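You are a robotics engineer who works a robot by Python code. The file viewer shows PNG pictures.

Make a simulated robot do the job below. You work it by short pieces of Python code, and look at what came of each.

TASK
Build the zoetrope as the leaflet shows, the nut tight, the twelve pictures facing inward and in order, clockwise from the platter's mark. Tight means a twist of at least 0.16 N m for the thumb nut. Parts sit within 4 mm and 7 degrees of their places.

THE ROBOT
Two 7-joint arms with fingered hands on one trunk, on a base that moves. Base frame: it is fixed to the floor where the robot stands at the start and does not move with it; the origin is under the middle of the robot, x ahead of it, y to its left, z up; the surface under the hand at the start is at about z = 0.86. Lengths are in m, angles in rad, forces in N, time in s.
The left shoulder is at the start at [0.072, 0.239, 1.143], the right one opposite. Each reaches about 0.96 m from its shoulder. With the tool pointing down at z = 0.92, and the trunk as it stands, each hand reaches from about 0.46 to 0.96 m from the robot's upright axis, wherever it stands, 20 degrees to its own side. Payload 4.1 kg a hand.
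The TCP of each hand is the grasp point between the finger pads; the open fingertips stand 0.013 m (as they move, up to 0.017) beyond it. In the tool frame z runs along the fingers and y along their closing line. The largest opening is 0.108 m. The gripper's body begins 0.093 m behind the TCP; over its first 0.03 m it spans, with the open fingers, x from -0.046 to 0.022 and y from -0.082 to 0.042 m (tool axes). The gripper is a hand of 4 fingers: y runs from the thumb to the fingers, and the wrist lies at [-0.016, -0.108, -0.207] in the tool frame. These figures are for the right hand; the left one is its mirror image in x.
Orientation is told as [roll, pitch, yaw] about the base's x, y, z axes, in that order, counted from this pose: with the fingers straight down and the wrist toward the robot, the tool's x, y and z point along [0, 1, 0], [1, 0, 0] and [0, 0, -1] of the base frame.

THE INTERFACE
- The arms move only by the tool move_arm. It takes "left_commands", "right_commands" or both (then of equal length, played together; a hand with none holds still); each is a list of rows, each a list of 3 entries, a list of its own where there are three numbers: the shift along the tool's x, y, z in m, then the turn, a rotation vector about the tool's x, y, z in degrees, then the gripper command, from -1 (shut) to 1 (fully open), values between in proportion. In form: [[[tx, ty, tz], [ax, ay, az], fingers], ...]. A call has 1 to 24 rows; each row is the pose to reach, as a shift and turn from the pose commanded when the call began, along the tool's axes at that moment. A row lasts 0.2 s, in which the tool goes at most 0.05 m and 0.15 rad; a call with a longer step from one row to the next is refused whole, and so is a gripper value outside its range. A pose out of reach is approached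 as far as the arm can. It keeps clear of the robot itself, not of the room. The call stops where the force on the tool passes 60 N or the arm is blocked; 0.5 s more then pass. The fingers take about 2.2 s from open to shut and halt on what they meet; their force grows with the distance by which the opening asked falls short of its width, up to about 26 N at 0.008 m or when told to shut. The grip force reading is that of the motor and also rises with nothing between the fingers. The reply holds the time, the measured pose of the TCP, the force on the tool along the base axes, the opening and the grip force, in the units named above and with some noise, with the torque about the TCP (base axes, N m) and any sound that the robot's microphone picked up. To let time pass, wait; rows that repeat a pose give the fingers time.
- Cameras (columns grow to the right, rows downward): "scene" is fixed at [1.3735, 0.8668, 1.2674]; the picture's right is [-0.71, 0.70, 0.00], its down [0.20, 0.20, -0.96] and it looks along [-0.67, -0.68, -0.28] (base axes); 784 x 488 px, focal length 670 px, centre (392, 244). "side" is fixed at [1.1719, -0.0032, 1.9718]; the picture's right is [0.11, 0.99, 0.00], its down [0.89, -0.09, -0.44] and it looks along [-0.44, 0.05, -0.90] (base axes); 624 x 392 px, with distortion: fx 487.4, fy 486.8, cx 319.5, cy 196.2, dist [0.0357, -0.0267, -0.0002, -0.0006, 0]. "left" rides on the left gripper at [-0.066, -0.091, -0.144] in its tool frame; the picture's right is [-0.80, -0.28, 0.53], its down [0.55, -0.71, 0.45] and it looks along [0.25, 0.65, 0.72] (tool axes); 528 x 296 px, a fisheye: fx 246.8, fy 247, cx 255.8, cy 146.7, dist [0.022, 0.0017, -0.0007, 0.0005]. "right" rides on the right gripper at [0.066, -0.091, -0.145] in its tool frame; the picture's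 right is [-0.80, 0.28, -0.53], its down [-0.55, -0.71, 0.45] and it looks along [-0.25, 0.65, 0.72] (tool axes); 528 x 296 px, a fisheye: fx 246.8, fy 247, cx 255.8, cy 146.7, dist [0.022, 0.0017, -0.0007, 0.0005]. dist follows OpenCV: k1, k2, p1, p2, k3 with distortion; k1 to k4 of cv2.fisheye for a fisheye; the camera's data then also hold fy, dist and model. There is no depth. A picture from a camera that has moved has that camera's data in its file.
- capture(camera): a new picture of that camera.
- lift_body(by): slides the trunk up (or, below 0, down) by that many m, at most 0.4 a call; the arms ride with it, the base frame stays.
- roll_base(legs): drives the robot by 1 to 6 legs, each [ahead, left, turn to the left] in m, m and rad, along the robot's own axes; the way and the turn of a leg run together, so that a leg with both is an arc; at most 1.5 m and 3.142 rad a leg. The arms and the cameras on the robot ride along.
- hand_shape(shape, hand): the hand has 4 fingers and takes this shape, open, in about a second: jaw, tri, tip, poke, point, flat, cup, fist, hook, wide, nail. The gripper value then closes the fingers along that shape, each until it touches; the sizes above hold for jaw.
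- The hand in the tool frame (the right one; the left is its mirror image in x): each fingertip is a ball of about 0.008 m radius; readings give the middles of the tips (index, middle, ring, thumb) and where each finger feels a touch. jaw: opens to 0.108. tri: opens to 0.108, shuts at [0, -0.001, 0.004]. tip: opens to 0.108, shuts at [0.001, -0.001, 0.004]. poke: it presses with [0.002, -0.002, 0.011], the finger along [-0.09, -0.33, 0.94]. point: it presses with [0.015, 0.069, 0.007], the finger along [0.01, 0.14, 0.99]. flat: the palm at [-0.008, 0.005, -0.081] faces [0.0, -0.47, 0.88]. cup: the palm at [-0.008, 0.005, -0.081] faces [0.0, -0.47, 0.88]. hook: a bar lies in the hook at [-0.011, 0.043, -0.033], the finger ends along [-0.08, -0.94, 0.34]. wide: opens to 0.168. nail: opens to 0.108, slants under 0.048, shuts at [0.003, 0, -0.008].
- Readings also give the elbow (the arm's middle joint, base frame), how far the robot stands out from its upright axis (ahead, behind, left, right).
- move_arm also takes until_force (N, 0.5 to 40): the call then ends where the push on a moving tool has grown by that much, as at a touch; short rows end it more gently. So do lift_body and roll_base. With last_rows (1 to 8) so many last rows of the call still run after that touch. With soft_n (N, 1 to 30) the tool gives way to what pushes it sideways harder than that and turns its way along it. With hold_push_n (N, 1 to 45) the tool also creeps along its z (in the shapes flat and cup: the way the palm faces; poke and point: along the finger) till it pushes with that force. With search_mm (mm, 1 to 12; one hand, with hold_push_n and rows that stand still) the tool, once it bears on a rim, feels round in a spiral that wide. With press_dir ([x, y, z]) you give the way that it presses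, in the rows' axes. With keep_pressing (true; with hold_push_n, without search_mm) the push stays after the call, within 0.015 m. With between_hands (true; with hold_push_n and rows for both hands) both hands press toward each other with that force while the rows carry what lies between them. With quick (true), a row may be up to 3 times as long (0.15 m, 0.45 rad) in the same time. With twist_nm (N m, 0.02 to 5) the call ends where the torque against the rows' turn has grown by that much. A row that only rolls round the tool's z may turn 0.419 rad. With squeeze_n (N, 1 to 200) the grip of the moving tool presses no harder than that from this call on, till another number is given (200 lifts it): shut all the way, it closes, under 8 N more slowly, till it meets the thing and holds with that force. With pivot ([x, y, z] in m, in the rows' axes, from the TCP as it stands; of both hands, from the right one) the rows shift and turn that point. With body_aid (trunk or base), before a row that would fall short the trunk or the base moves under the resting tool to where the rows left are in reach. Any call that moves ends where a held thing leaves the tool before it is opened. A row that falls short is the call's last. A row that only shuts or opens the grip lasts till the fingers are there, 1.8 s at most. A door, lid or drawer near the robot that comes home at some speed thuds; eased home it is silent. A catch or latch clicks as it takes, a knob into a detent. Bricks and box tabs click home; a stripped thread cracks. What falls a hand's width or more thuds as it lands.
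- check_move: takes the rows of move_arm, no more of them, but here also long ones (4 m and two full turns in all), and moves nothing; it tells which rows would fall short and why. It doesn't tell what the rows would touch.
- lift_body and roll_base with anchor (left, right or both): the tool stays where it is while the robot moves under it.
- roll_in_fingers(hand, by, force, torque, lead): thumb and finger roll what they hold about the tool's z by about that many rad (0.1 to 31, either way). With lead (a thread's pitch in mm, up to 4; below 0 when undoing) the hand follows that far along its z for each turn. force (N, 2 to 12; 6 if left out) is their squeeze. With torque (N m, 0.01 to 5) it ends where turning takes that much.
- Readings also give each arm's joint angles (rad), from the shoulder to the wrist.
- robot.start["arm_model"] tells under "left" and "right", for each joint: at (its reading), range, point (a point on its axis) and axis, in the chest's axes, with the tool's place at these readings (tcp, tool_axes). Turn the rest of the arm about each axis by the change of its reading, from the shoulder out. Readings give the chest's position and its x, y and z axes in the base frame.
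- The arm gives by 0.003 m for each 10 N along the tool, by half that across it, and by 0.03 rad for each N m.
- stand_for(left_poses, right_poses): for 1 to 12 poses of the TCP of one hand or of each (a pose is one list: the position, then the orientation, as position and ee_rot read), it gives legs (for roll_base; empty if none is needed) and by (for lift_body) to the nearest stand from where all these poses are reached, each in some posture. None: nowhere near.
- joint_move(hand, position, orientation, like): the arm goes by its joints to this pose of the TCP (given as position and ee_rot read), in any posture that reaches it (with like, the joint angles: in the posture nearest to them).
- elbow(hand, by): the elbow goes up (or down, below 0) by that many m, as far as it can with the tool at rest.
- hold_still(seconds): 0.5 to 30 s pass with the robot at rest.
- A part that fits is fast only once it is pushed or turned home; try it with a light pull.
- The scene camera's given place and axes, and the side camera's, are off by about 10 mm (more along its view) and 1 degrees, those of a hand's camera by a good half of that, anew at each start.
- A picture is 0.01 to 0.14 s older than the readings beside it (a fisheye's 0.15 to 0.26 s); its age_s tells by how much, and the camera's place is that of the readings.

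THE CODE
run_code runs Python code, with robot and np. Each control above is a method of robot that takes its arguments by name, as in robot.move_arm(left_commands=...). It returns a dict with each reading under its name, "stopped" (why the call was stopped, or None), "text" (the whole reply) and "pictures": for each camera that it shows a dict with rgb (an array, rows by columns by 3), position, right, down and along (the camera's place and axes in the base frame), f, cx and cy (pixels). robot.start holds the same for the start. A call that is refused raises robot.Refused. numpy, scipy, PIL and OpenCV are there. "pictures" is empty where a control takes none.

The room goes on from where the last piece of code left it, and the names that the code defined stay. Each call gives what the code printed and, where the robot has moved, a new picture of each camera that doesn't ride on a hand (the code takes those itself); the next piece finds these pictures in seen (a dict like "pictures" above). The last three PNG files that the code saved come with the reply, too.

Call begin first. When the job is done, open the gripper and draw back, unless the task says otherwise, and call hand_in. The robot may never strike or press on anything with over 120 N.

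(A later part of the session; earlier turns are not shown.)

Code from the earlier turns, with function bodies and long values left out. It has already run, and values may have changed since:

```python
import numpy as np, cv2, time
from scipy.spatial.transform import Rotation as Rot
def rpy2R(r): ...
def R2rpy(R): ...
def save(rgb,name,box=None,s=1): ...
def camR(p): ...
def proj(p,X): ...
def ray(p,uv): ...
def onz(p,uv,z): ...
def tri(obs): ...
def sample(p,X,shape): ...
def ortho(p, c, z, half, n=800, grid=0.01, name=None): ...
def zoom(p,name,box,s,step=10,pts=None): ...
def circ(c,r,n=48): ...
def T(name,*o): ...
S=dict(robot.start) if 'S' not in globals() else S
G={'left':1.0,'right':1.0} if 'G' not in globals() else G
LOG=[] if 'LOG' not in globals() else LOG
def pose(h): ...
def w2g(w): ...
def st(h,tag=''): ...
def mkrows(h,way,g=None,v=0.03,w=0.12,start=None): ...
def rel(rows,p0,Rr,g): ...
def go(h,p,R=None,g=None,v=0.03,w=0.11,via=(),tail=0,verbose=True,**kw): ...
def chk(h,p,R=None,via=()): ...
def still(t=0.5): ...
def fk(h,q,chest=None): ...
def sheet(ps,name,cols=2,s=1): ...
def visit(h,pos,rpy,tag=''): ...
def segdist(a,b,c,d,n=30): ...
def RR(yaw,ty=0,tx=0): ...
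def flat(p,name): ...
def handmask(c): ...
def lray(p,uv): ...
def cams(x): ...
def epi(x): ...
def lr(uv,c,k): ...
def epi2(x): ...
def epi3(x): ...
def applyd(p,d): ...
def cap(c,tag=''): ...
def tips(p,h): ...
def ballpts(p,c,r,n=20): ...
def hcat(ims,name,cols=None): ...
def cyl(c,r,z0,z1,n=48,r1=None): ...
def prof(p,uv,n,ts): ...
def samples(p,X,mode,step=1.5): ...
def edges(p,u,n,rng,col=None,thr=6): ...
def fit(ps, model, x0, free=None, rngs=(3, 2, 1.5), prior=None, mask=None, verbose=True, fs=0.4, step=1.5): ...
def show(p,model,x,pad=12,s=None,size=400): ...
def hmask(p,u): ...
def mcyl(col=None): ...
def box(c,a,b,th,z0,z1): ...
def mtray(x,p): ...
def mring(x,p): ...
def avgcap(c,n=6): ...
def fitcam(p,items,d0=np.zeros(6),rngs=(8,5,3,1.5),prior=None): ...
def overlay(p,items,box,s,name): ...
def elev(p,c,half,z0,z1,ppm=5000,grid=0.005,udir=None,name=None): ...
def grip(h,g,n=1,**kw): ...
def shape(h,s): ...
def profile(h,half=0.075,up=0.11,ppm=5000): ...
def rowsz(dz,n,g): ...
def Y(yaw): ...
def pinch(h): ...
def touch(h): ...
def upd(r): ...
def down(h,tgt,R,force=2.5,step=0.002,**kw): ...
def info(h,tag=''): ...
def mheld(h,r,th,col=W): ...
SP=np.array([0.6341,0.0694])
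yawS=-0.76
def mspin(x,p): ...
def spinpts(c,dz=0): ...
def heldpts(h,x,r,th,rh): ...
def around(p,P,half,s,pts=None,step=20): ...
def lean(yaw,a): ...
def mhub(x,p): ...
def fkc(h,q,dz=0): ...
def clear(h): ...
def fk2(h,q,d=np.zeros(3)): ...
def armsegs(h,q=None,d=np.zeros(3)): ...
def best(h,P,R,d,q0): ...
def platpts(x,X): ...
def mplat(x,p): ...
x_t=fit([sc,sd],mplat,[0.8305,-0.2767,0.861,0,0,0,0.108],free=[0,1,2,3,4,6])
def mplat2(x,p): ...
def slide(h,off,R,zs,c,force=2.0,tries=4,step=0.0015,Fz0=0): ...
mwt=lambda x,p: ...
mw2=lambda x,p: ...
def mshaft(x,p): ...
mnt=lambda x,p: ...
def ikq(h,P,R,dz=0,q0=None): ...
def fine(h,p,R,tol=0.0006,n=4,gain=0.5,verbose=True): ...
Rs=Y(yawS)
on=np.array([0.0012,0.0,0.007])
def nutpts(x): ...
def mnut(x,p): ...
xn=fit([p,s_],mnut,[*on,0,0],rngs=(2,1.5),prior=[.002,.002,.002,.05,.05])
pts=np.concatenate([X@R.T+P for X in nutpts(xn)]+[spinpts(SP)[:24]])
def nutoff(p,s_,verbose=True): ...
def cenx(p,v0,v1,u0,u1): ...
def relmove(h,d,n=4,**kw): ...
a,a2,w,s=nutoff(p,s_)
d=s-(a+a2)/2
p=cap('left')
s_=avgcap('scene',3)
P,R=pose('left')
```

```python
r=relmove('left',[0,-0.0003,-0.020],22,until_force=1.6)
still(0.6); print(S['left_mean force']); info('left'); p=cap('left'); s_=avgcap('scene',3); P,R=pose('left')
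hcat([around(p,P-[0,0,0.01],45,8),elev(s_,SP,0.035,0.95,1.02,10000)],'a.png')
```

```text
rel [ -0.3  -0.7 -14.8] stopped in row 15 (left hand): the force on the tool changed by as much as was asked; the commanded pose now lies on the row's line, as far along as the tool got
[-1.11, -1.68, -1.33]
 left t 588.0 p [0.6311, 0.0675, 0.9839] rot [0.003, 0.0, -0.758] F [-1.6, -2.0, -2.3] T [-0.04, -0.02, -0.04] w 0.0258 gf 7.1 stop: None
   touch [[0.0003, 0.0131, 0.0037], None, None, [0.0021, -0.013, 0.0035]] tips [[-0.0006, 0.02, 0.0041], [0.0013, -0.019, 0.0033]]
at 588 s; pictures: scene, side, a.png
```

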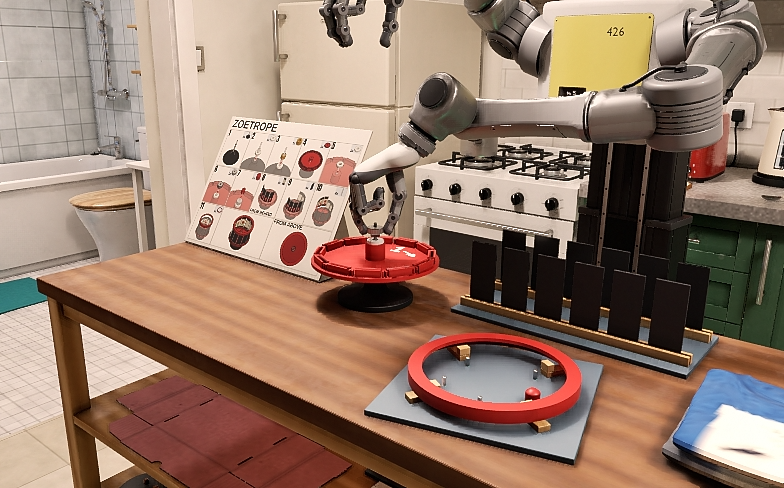

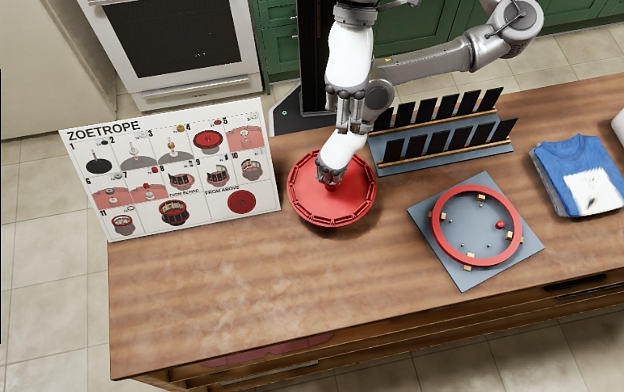

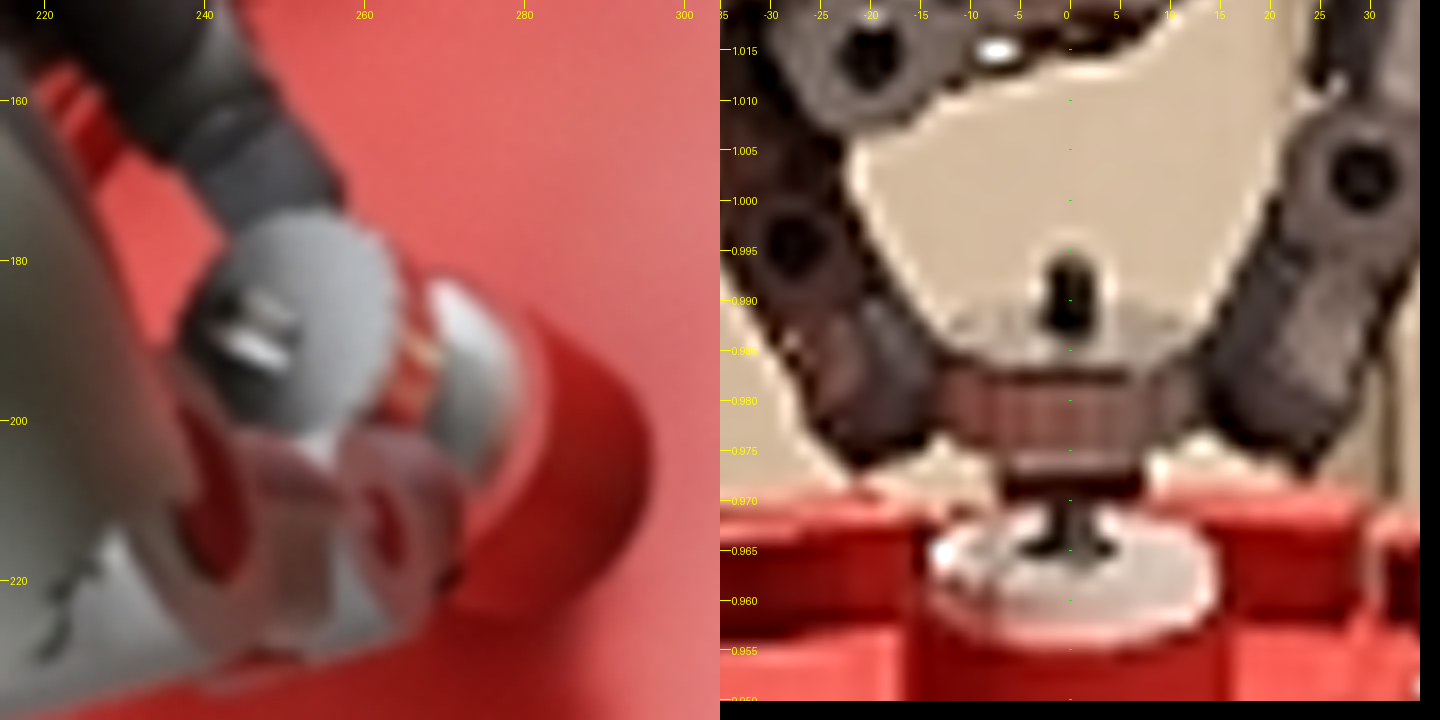

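```python
relmove('left',[-0.0003,-0.0005,-0.0003],2); still(0.6); print(S['left_mean force'])
s0=avgcap('scene',4)
r=upd(robot.roll_in_fingers(hand='left',by=6.3,force=5,torque=0.1,lead=0.8)); print(r['text'].split('chest axes')[1][80:]); info('left')
s_=avgcap('scene',4)
hcat([elev(s0,SP,0.035,0.95,1.02,10000),elev(s_,SP,0.035,0.95,1.02,10000)],'a.png')
```

```text
rel [ 0.2 -0.6  0.1] None
[-0.78, -0.51, -0.51]
ps so far: 1
fingers rolled: 6.301
strokes: 4
 left t 634.2 p [0.6329, 0.0681, 0.9873] rot [-0.01, -0.025, -0.745] F [0.1, 0.2, 0.5] T [0.01, 0.02, 0.0] w 0.0849 gf 0.1 stop: None
   touch None tips [[0.0003, 0.0489, 0.0038], [0.006, -0.0504, 0.0036]]
at 634 s; pictures: scene, side, a.png
```

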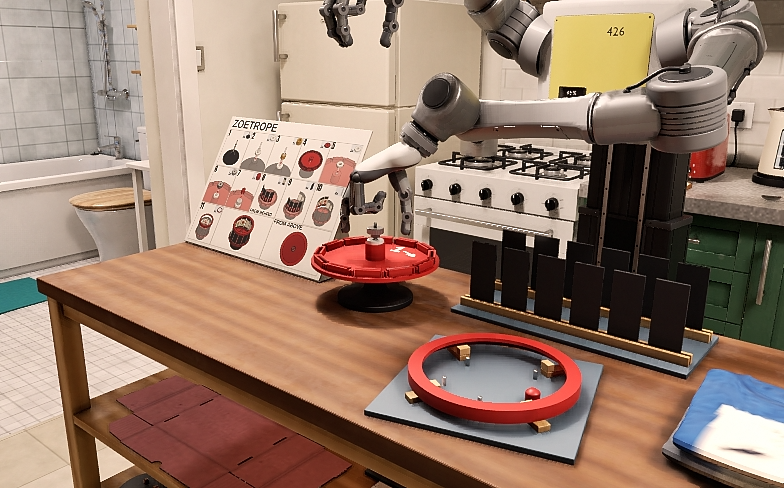

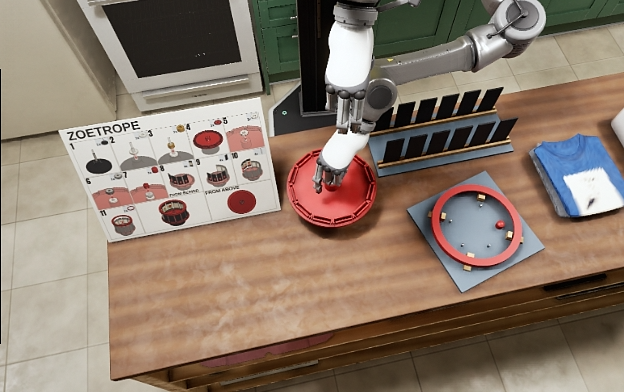

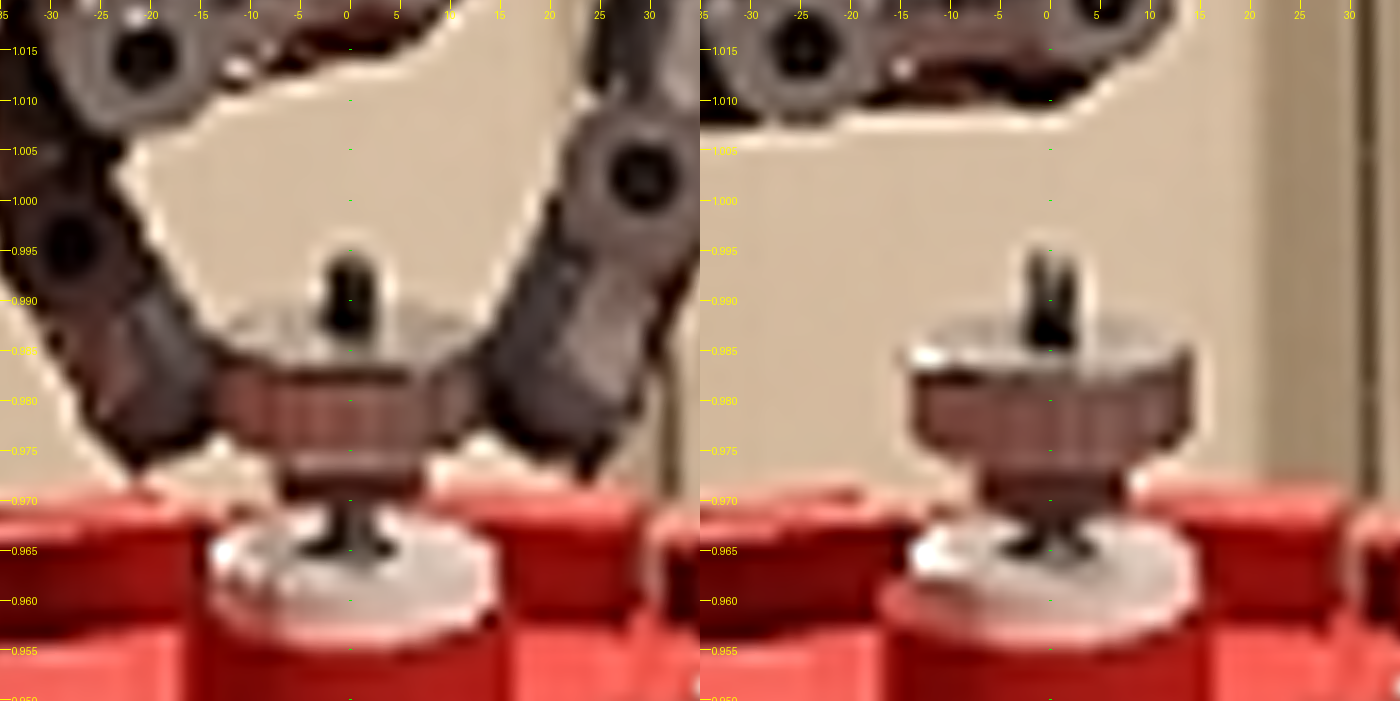

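```python
go('right',[0.70,-0.15,1.32],Y(-0.3)); print(clear('right'))
bb0=fit([avgcap('scene',3),avgcap('side',3)],mspin,[SP[0],SP[1],0],mask=lambda p,u:u[:,1]>(290 if p['cam']=='scene' else 400),free=[0,1],prior=[.002,.002,.001])
G['left']=w2g(0.04); grip('left',G['left'],2)
on=np.array([0.0015,0.0,0.0033]); SPn=np.array([0.6330,0.0683]); zc=0.9805
def axisrows(y0,y1,z0,z1,n,c=None):
    c=SPn if c is None else c
    return [(np.r_[c,z0+(z1-z0)*s]-Y(y0+(y1-y0)*s)@on,Y(y0+(y1-y0)*s)) for s in np.arange(1,n+1)/n]
def run(h,rows,**kw):
    P,R=pose(h); return upd(robot.move_arm(**{h+'_commands':rel(rows,P,R,G[h])},**kw))
for y in (-0.1,-1.7): print(y,ikq('left',np.r_[SPn,zc]-Y(y)@on,Y(y)))
fine('left',np.r_[SPn,zc]-Y(-0.76)@on,Y(-0.76))
for y0,y1 in ((-0.76,-0.1),(-0.1,-0.9),(-0.9,-1.7),(-1.7,-0.1)):
    run('left',axisrows(y0,y1,zc,zc,int(abs(y1-y0)/0.12)+1)); st('left'); print(S['left_joint angles'],S['left_elbow'],clear('left'),pose('left')[0]+pose('left')[1]@on)
    if y1!=-0.1 or y0==-1.7:
        still(); p=cap('left')
        print('   nut',fit([p],lambda x,p:[(circ([x[0],x[1],0.9862],0.0135),'loop',[-.5,.5,.5])],SP,rngs=(3,1.5),verbose=False),fit.n)
P,R=pose('left'); around(p,P,60,6).save('a.png')
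```

```text
right t 637.2 p [0.7006, -0.1487, 1.3208] rot [0.002, -0.006, -0.305] F [0.1, -0.3, 0.0] T [0.0, 0.01, 0.03] w 0.05 gf 0.0 stop: None
[0.447 0.465 0.433 0.415 0.379]
fit [0.6357 0.0708 0.    ] n 68 med 0.10
-0.1 (array([ 1.17,  0.37, -1.29,  1.71,  0.57, -1.47,  1.48]), 0.0)
-1.7 (array([ 1.16,  0.39, -0.99,  1.41,  1.54, -1.18, -0.63]), 0.0)
fine left [ 0.1  1.9 -0.4] rot 0.002 n 3 t 643.5
 left t 645.2 p [0.6334, 0.0666, 0.9848] rot [-0.003, 0.002, -0.1] F [0.0, 0.4, 0.1] T [0.02, 0.01, -0.02] w 0.0395 gf 0.1 stop: None
[1.178, 0.368, -1.286, 1.702, 0.59, -1.47, 1.466] [0.45, 0.4231, 1.1576] [0.503 0.5   0.172 0.172 0.177] [0.6335 0.0681 0.9815]
 left t 647.0 p [0.6321, 0.0653, 0.9837] rot [0.007, -0.003, -0.903] F [-0.2, -0.8, -0.1] T [0.01, 0.01, -0.01] w 0.0395 gf 0.0 stop: None
[1.229, 0.525, -1.33, 1.705, 0.934, -0.927, 0.654] [0.452, 0.4753, 1.1959] [0.555 0.557 0.232 0.232 0.23 ] [0.6333 0.0662 0.9804]
   nut [0.632  0.0682] 56
 left t 649.9 p [0.6323, 0.0688, 0.9843] rot [0.0, -0.002, -1.701] F [0.0, 1.3, 0.1] T [0.02, -0.01, -0.03] w 0.0395 gf 0.1 stop: None
[1.314, 0.461, -1.237, 1.386, 1.778, -0.99, -0.665] [0.4634, 0.4375, 1.2239] [0.529 0.529 0.265 0.265 0.268] [0.6338 0.0686 0.981 ]
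   nut [0.6327 0.0702] 61
 left t 654.4 p [0.6322, 0.0669, 0.9828] rot [-0.002, 0.001, -0.102] F [1.1, -0.3, -0.6] T [0.02, -0.04, 0.0] w 0.0395 gf 0.0 stop: None
[1.215, 0.387, -1.34, 1.712, 0.616, -1.44, 1.511] [0.4577, 0.4236, 1.174] [0.506 0.504 0.175 0.175 0.177] [0.6323 0.0684 0.9795]
   nut [0.6324 0.0681] 57
at 655 s; pictures: scene, side, a.png
```

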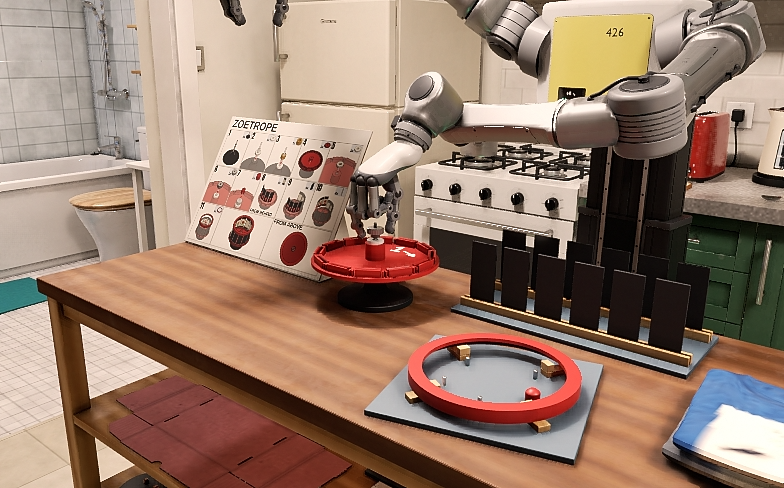

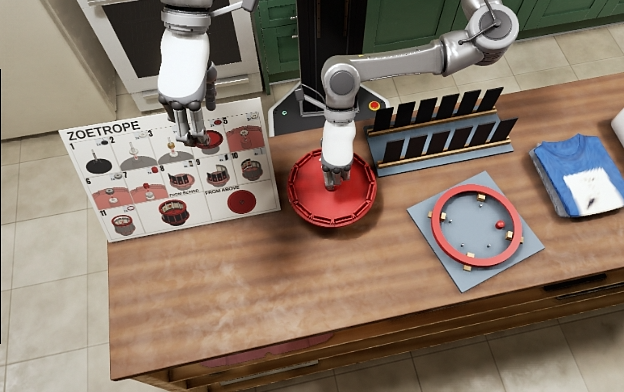

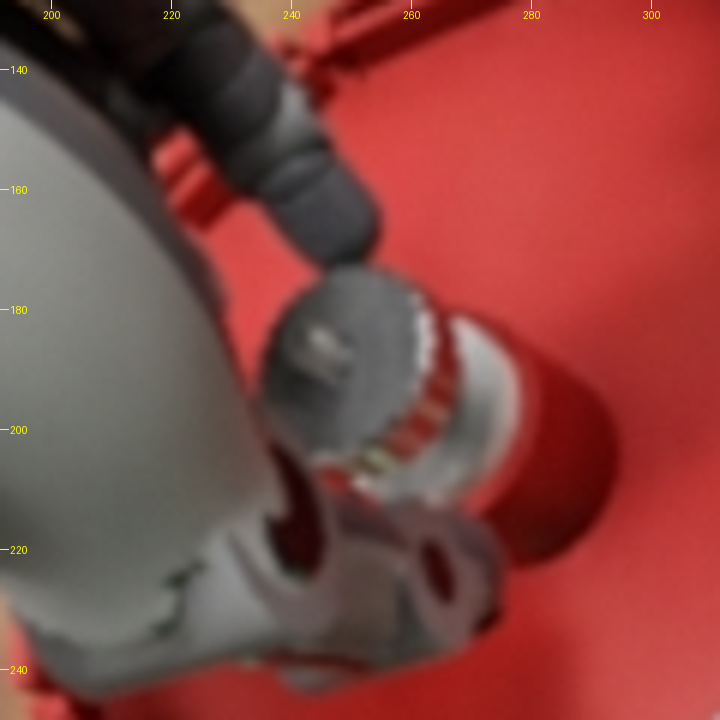

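```python
def nutz(s_):
    m=lambda x,p:[(np.r_[cyl(x[:2],0.0139,x[2]-0.010,x[2]-0.0005)],'hull',None)]
    return fit([s_],m,[SP[0],SP[1],nutz.z],free=[2],rngs=(2,1.2),verbose=False)[2]
nutz.z=0.986
SPn=np.array([0.6327,0.0685])
def stroke(zc,sq=6,tw=0.1,y0=-0.1,y1=-1.55,n=12,back=True):
    grip('left',-1,1,squeeze_n=sq); 
    if S['left_gripper_force']<sq*0.5: grip('left',-1,3)
    a=(S['left_gripper_width'],S['left_gripper_force'],S['left_contact_force'])
    ya=S['left_ee_rot'][2]
    r=run('left',axisrows(ya,y1,zc,zc-0.0002,n),twist_nm=tw); yb=S['left_ee_rot'][2]
    print('turn %.2f'%(ya-yb),'grip',a,'->',S['left_gripper_width'],S['left_gripper_force'],'F',S['left_contact_force'],'T',S['left_torque'],'p',S['left_position'],r['stopped'],[l for l in r['text'].split('\n') if 'sound' in l or 'heard' in l])
    if r['stopped'] or not back: return r
    grip('left',w2g(0.038),1)
    run('left',axisrows(yb,y0,zc,zc,10)); 
    return r
for i in range(4):
    r=stroke(zc); zc-=0.0002
    if r['stopped']: break
s_=avgcap('scene',4)
hcat([elev(s0,SP,0.035,0.95,1.02,10000),elev(s_,SP,0.035,0.95,1.02,10000)],'a.png')
```

```text
turn 1.45 grip (0.0247, 5.5, [1.0, -0.8, 0.0]) -> 0.0218 6.2 F [-1.7, 2.9, -0.2] T [-0.01, 0.03, 0.04] p [0.6278, 0.0688, 0.9836] None []
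turn 1.44 grip (0.0224, 5.1, [0.3, -0.9, 0.2]) -> 0.0223 4.0 F [1.2, 1.2, 0.1] T [0.02, -0.02, 0.03] p [0.6282, 0.068, 0.9809] None []
turn 1.45 grip (0.0224, 5.6, [1.9, 0.5, 0.0]) -> 0.0212 6.0 F [-0.3, 2.1, 3.6] T [0.04, -0.03, 0.07] p [0.6288, 0.0676, 0.9818] None []
turn 1.45 grip (0.0227, 6.5, [1.1, -0.5, -0.2]) -> 0.0218 6.1 F [0.0, 0.1, -2.8] T [0.0, 0.01, 0.03] p [0.6292, 0.0677, 0.9817] None []
at 694 s; pictures: scene, side, a.png
```

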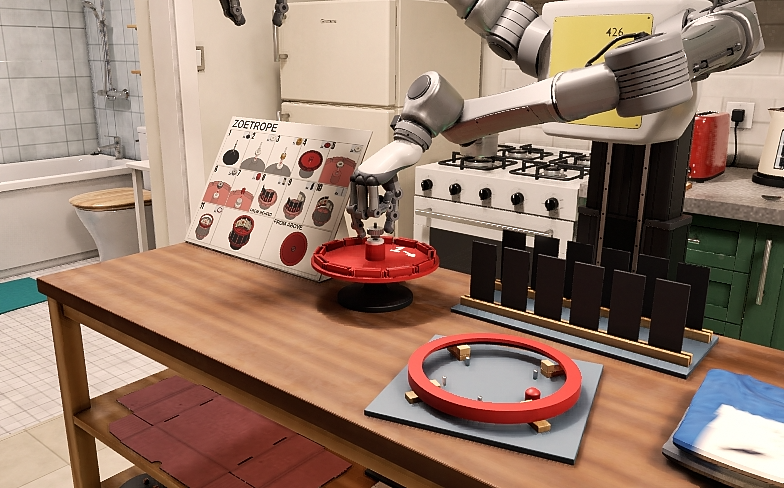

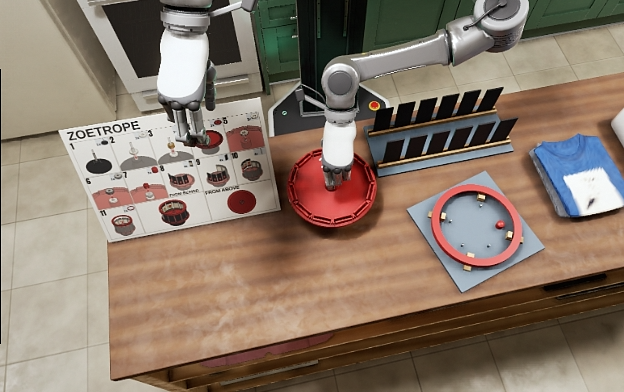

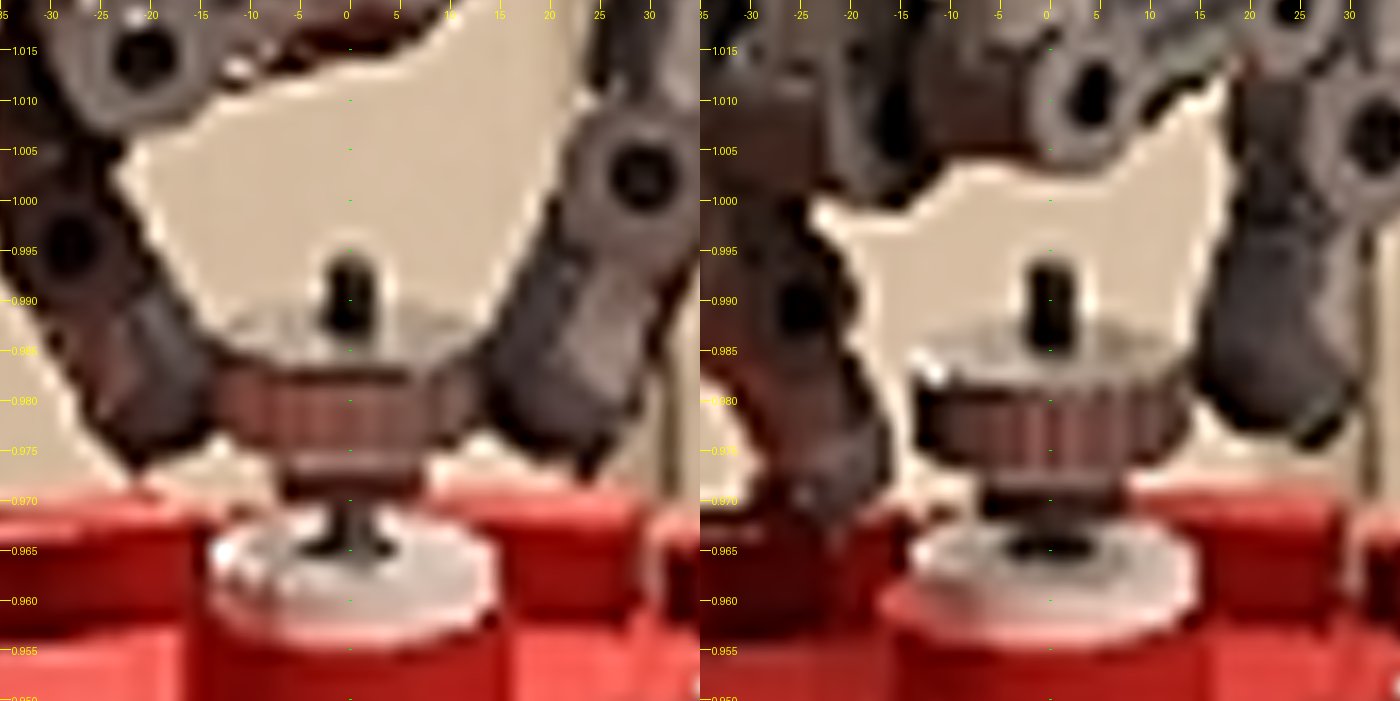

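```python
print(S['left_joint angles'],S['left_elbow'])
for i in range(10):
    r=stroke(zc); zc-=0.00019
    if r['stopped']: break
    if clear('left').min()<0.12: print('close'); break
print(S['left_joint angles'], S['left_elbow'], clear('left'), zc)
s_=avgcap('scene',4)
hcat([elev(s0,SP,0.035,0.95,1.02,10000),elev(s_,SP,0.035,0.95,1.02,10000)],'a.png')
```

```text
[1.367, 0.436, -1.525, 1.73, 0.716, -1.316, 1.656] [0.4672, 0.4268, 1.2297]
turn 1.45 grip (0.0203, 6.1, [2.3, -1.2, -0.7]) -> 0.0219 5.5 F [4.3, 0.3, 0.7] T [0.02, 0.01, 0.02] p [0.6324, 0.0672, 0.9832] None []
turn 1.45 grip (0.0273, 6.0, [0.2, 0.1, -0.1]) -> 0.0259 5.7 F [-2.2, 3.0, 1.3] T [0.03, 0.03, 0.0] p [0.6318, 0.0697, 0.9826] None []
turn 1.44 grip (0.0225, 3.4, [-0.5, -0.6, 0.0]) -> 0.0205 6.3 F [-3.6, -0.3, -0.4] T [-0.01, 0.0, 0.02] p [0.6294, 0.0681, 0.982] None []
turn 1.44 grip (0.0224, 6.1, [1.8, 0.0, -0.9]) -> 0.0225 6.0 F [1.0, 2.2, 0.7] T [0.02, -0.01, 0.04] p [0.6327, 0.0668, 0.9803] None []
turn 1.44 grip (0.025, 5.8, [1.7, -0.8, 0.5]) -> 0.0244 2.9 F [0.9, -1.1, 0.7] T [-0.03, 0.02, 0.02] p [0.6293, 0.0686, 0.9809] None []
turn 1.44 grip (0.0219, 6.2, [2.1, -0.5, -0.4]) -> 0.021 4.6 F [-1.9, -1.3, -0.4] T [-0.04, -0.02, 0.03] p [0.6289, 0.0681, 0.9828] None []
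turn 1.45 grip (0.0247, 5.3, [1.1, -0.1, -0.4]) -> 0.0212 5.8 F [-0.1, 3.1, 0.9] T [0.02, 0.0, 0.06] p [0.6303, 0.0666, 0.9831] None []
turn 1.46 grip (0.0263, 5.5, [0.7, -0.6, 0.8]) -> 0.0252 6.1 F [-1.9, 2.6, 0.0] T [-0.09, 0.04, 0.05] p [0.628, 0.0681, 0.9813] None []
turn 1.46 grip (0.0252, 5.9, [-0.8, 0.9, 0.4]) -> 0.0222 5.6 F [-1.9, 4.9, -1.6] T [0.03, 0.01, 0.05] p [0.6294, 0.0671, 0.9832] None []
turn 1.45 grip (0.0275, 3.2, [-0.8, 0.2, 0.0]) -> 0.022 2.6 F [-0.6, -1.1, 0.4] T [0.03, -0.03, 0.03] p [0.6297, 0.0682, 0.9823] None []
[1.674, 0.44, -1.88, 1.759, 0.864, -1.047, 1.911] [0.4767, 0.3952, 1.33] [0.519 0.516 0.2   0.184 0.177] 0.9777999999999999
at 793 s; pictures: scene, side, a.png
```

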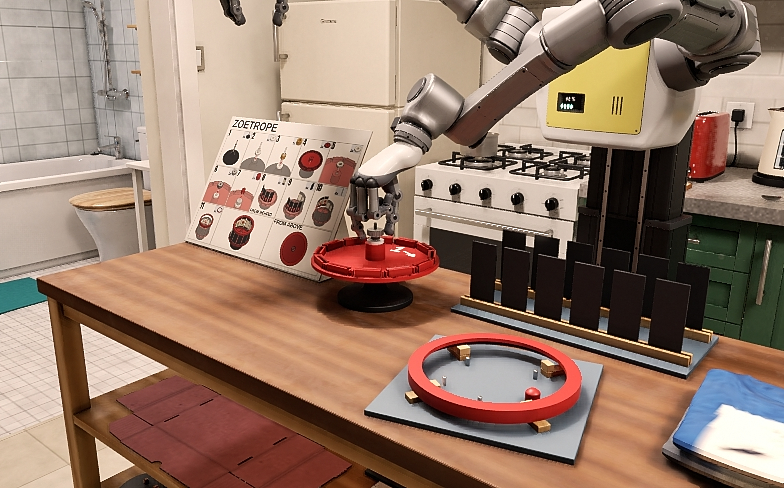

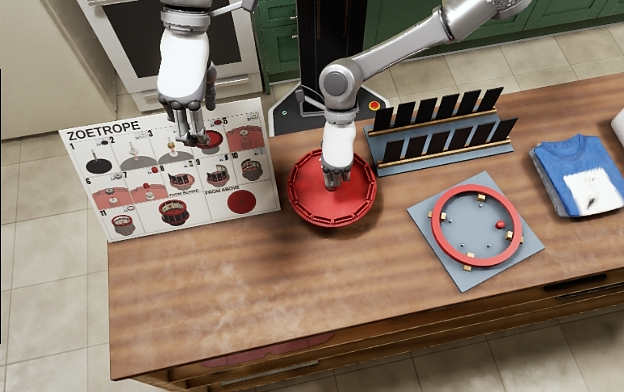

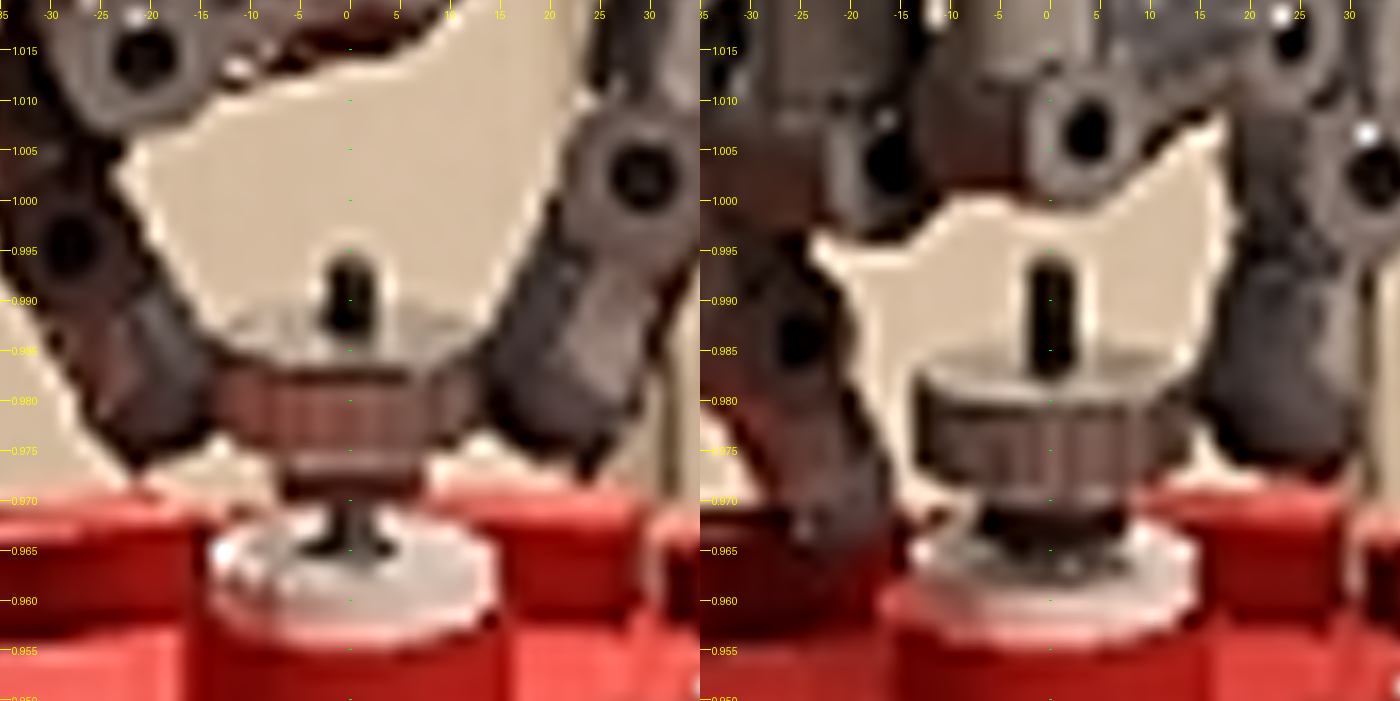

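```python
r=upd(robot.elbow(hand='left',by=-0.11)); print(S['left_joint angles'],S['left_elbow'])
zc=0.9775
fine('left',np.r_[SPn,zc]-Y(-0.1)@on,Y(-0.1),n=2)
for i in range(10):
    r=stroke(zc); zc-=0.00019
    if r['stopped']: break
    if clear('left').min()<0.12: print('close'); break
print(S['left_joint angles'],S['left_elbow'],clear('left'),zc)
s_=avgcap('scene',4)
hcat([elev(s0,SP,0.035,0.95,1.02,10000),elev(s_,SP,0.035,0.95,1.02,10000)],'a.png')
```

```text
[1.379, 0.44, -1.525, 1.737, 0.73, -1.316, 1.655] [0.4696, 0.4272, 1.2235]
fine left [1.9 0.5 0.6] rot 0.004 n 1 t 795.0
turn 1.45 grip (0.0212, 5.3, [0.6, 0.2, -0.1]) -> 0.0203 6.1 F [-3.3, 1.6, 0.4] T [0.04, 0.02, 0.09] p [0.6278, 0.0673, 0.9795] stopped in row 12 (left hand): the torque grew by the amount asked; the commanded pose is now the measured one []
[1.484, 0.534, -1.515, 1.499, 1.862, -0.71, -0.443] [0.4695, 0.4461, 1.2757] [0.547 0.548 0.254 0.254 0.259] 0.97731
at 799 s; pictures: scene, side, a.png
```

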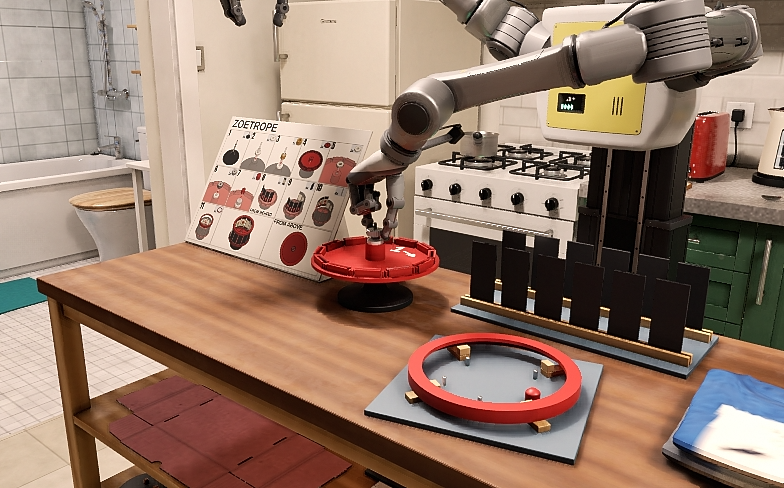

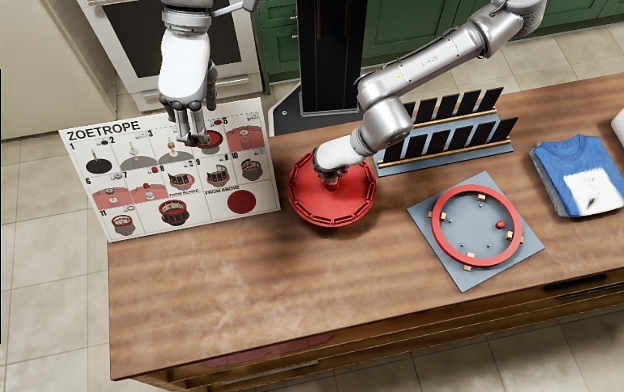

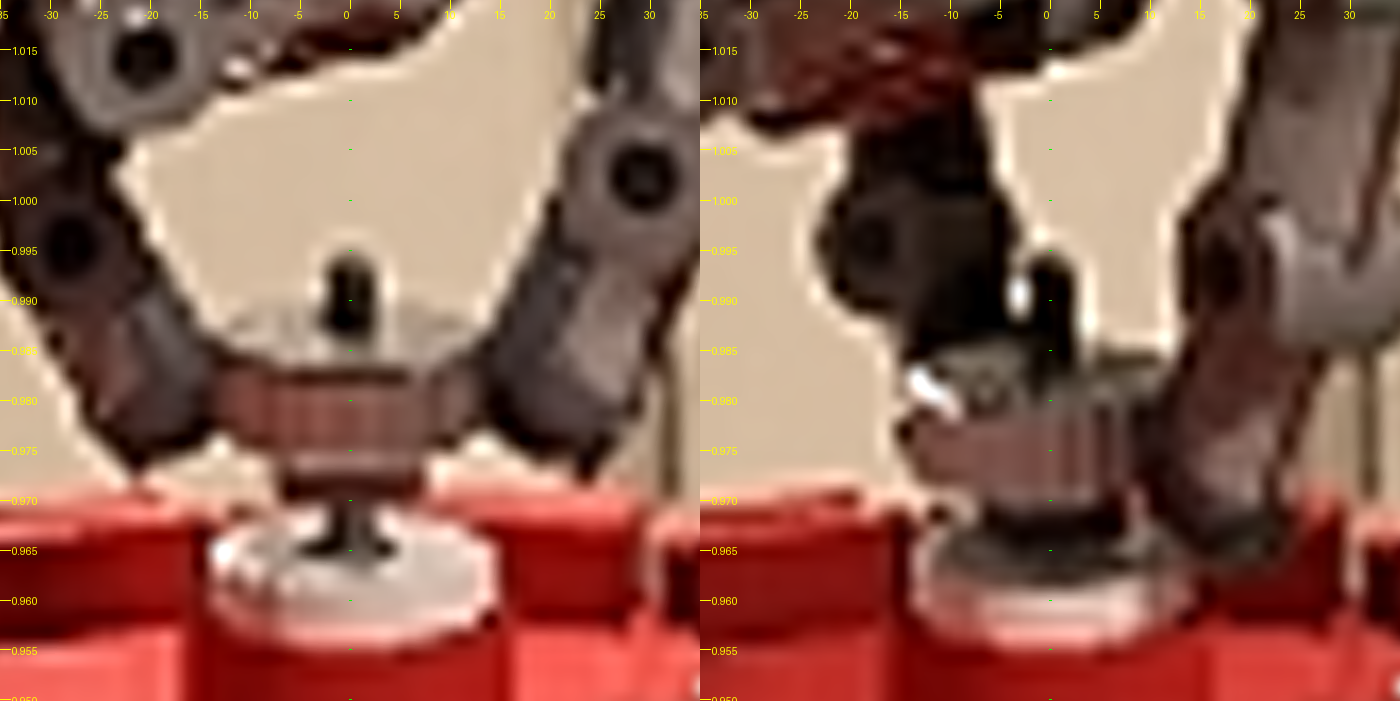

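```python
def back(zc,y0=-0.1):
    grip('left',w2g(0.038),1); run('left',axisrows(S['left_ee_rot'][2],y0,zc,zc,10))
def meanT(n=5):
    T_=[];F_=[]
    for i in range(n): still(0.5); T_.append(S['left_torque']); F_.append(S['left_mean force'])
    return np.mean(T_,0),np.mean(F_,0)
print(meanT(4))
back(zc)
for i in range(8):
    r=stroke(zc,sq=7,tw=0.12,n=18); zc-=0.00019
    if r['stopped']: print(meanT(4)); break
print(S['left_joint angles'],S['left_elbow'],clear('left'),zc)
s_=avgcap('scene',4)
hcat([elev(s0,SP,0.035,0.95,1.02,10000),elev(s_,SP,0.035,0.95,1.02,10000)],'a.png')
```

```text
(array([0.    , 0.02  , 0.0775]), array([-2.68 ,  1.685,  0.675]))
turn 0.34 grip (0.0214, 6.9, [-0.1, 0.3, 0.4]) -> 0.0199 6.7 F [0.0, -3.9, 1.2] T [0.02, -0.02, 0.1] p [0.6308, 0.0644, 0.9805] stopped in row 5 (left hand): the torque grew by the amount asked; the commanded pose is now the measured one []
(array([ 0.    , -0.025 ,  0.0975]), array([ 0.16  , -3.685 ,  0.0775]))
[1.415, 0.518, -1.59, 1.766, 0.754, -1.038, 1.408] [0.471, 0.449, 1.2466] [0.542 0.542 0.214 0.211 0.199] 0.97712
at 813 s; pictures: scene, side, a.png
```

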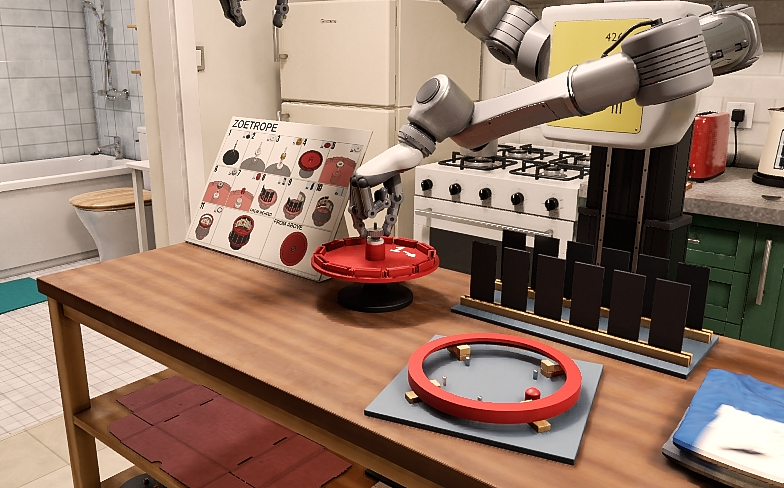

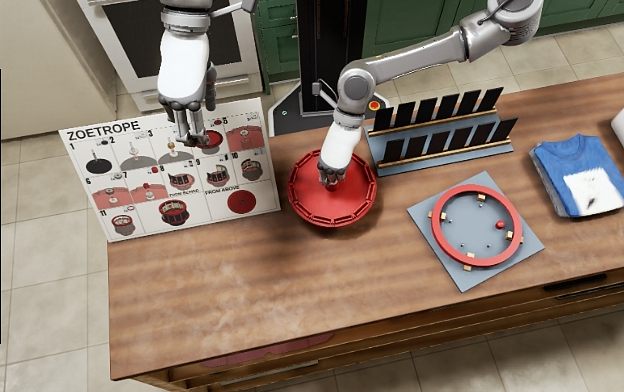

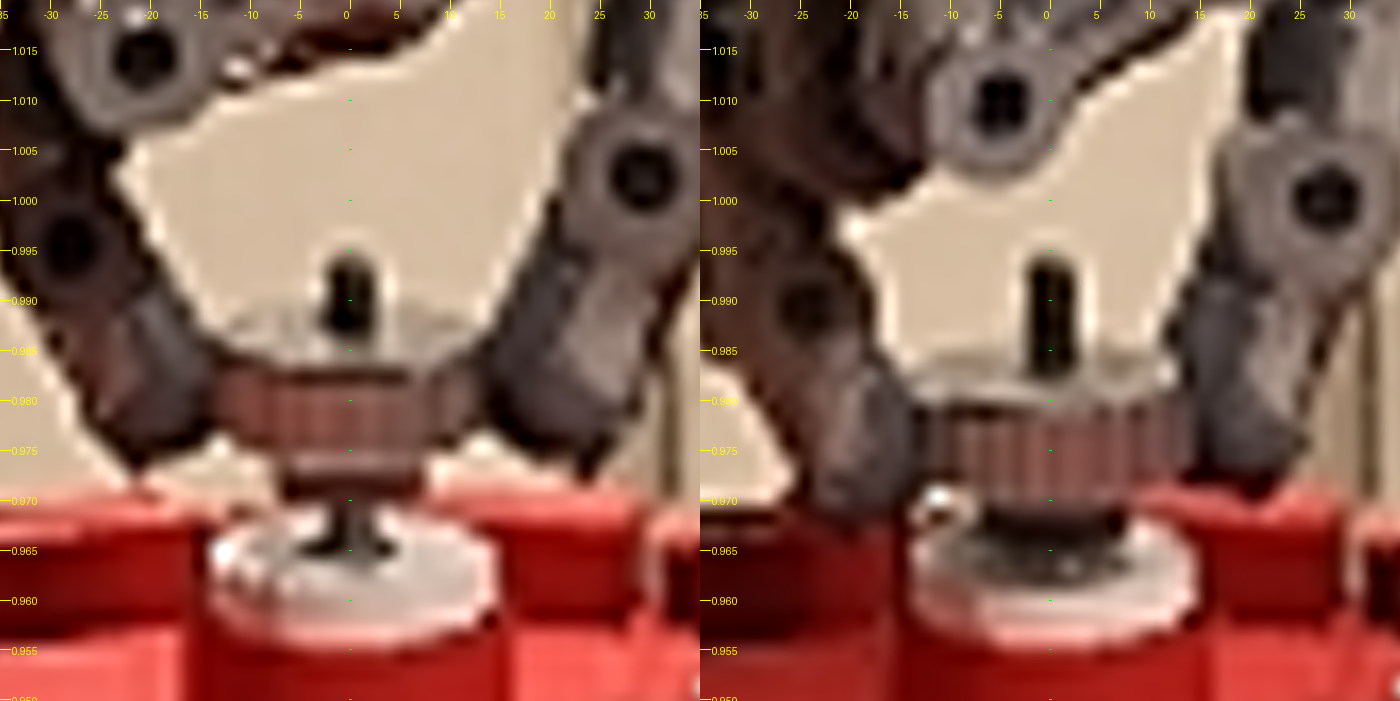

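```python
back(zc,-0.2); fine('left',np.r_[SPn,0.9772]-Y(-0.2)@on,Y(-0.2),n=3)
print('free',meanT(4))
grip('left',-1,6,squeeze_n=18); still(1.0); info('left'); print('gripped',meanT(4))
ya=S['left_ee_rot'][2]; P,R=pose('left'); cc=(P+R@on)
r=run('left',axisrows(ya,ya-0.72,cc[2],cc[2],24,c=cc[:2]),twist_nm=0.23); info('left'); print(r['text'].split('chest axes')[1][80:])
print('turned',ya-S['left_ee_rot'][2],meanT(6))
s_=avgcap('scene',4); elev(s_,SP,0.035,0.95,1.02,10000,name='a.png')
```

```text
fine left [ 0.1 -0.4 -0.3] rot 0.002 n 2 t 817.4
free (array([ 0.0025, -0.01  ,  0.    ]), array([ 0.0325,  0.0025, -0.3175]))
 left t 823.0 p [0.6293, 0.0633, 0.9825] rot [0.0, 0.003, -0.202] F [-5.4, -7.8, -0.1] T [-0.03, 0.0, 0.01] w 0.0 gf 18.3 stop: None
   touch None tips [[-0.0028, 0.0006, 0.003], [-0.0014, -0.0088, 0.003]]
gripped (array([-0.045 ,  0.0175,  0.02  ]), array([-4.9975, -8.15  ,  0.265 ]))
 left t 830.4 p [0.6265, 0.0638, 0.9817] rot [0.001, 0.002, -0.913] F [-8.6, -5.6, 0.6] T [0.02, -0.01, 0.03] w 0.0 gf 18.2 stop: None
   touch None tips [[-0.0016, 0.0025, 0.0043], [-0.0014, -0.0066, 0.0029]]
tops so far: 1
turned 0.7110000000000001 (array([0.0083, 0.0133, 0.0483]), array([-7.9667, -5.4967,  1.615 ]))
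at 833 s; pictures: scene, side, a.png
```

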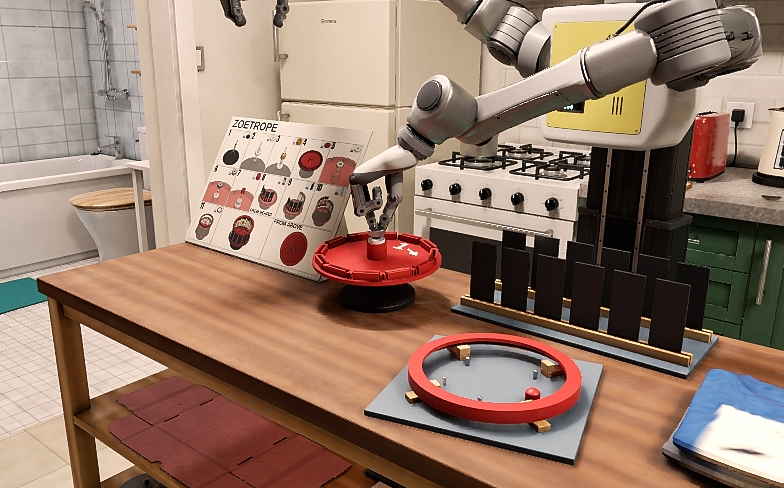

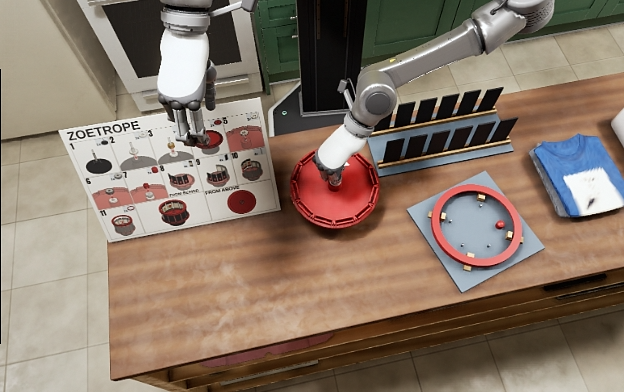

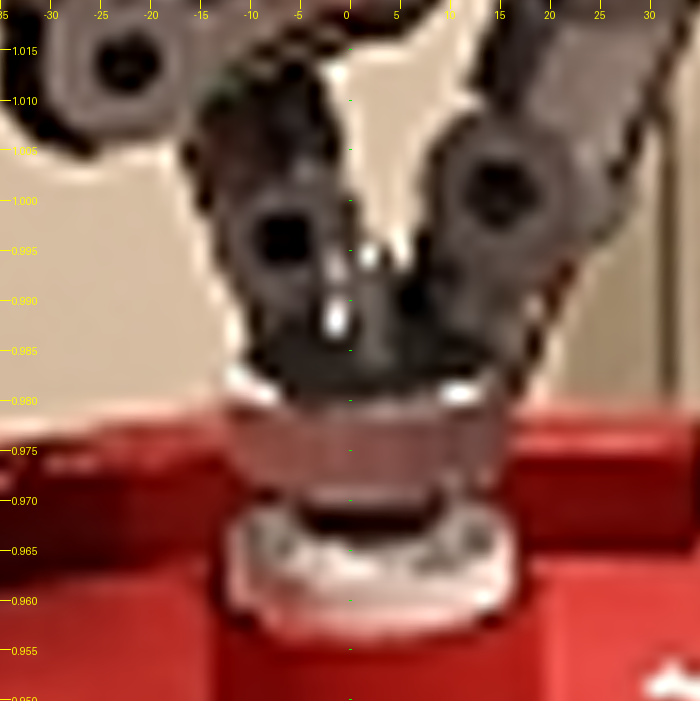

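```python
for i in range(5):
    relmove('left',np.array([-0.82,-0.57,0])*0.005,10); still(0.5); print(S['left_mean force'],[l for l in LOG[-2]['text'].split('\n') if 'sound' in l or 'hear' in l])
    if np.linalg.norm(S['left_mean force'])<0.7: break
relmove('left',np.array([-0.82,-0.57,0])*0.004,4)
s_=avgcap('scene',4); d_=avgcap('side',4); p=cap('left'); P,R=pose('left')
xp=fit([s_,d_],mplat,[*SP,0.927,0,0,0,x_t[6]],free=[0,1,2,3,4],rngs=(4,2,1.5))
hcat([elev(s_,SP,0.12,0.85,1.03,4000,0.01),around(p,P,72,5)],'a.png')
```

```text
rel [-2.7 -1.6 -2.1] None
[-5.83, -4.63, -2.81] []
rel [-2.7 -3.2  0.8] None
[-4.52, -4.85, -3.53] []
rel [-1.5  0.   0. ] stopped in row 5 (left hand): the held thing left the tool; the commanded pose is now the measured one
[-1.17, -1.29, -1.24] []
rel [-2.8 -2.3 -0.3] None
[-0.14, -0.23, -0.2] []
rel [-2.7 -1.  -0.3] None
fit [ 0.6319  0.0743  0.9278 -0.0126  0.0158  0.      0.1083] n 222 med 0.10
at 847 s; pictures: scene, side, a.png
```

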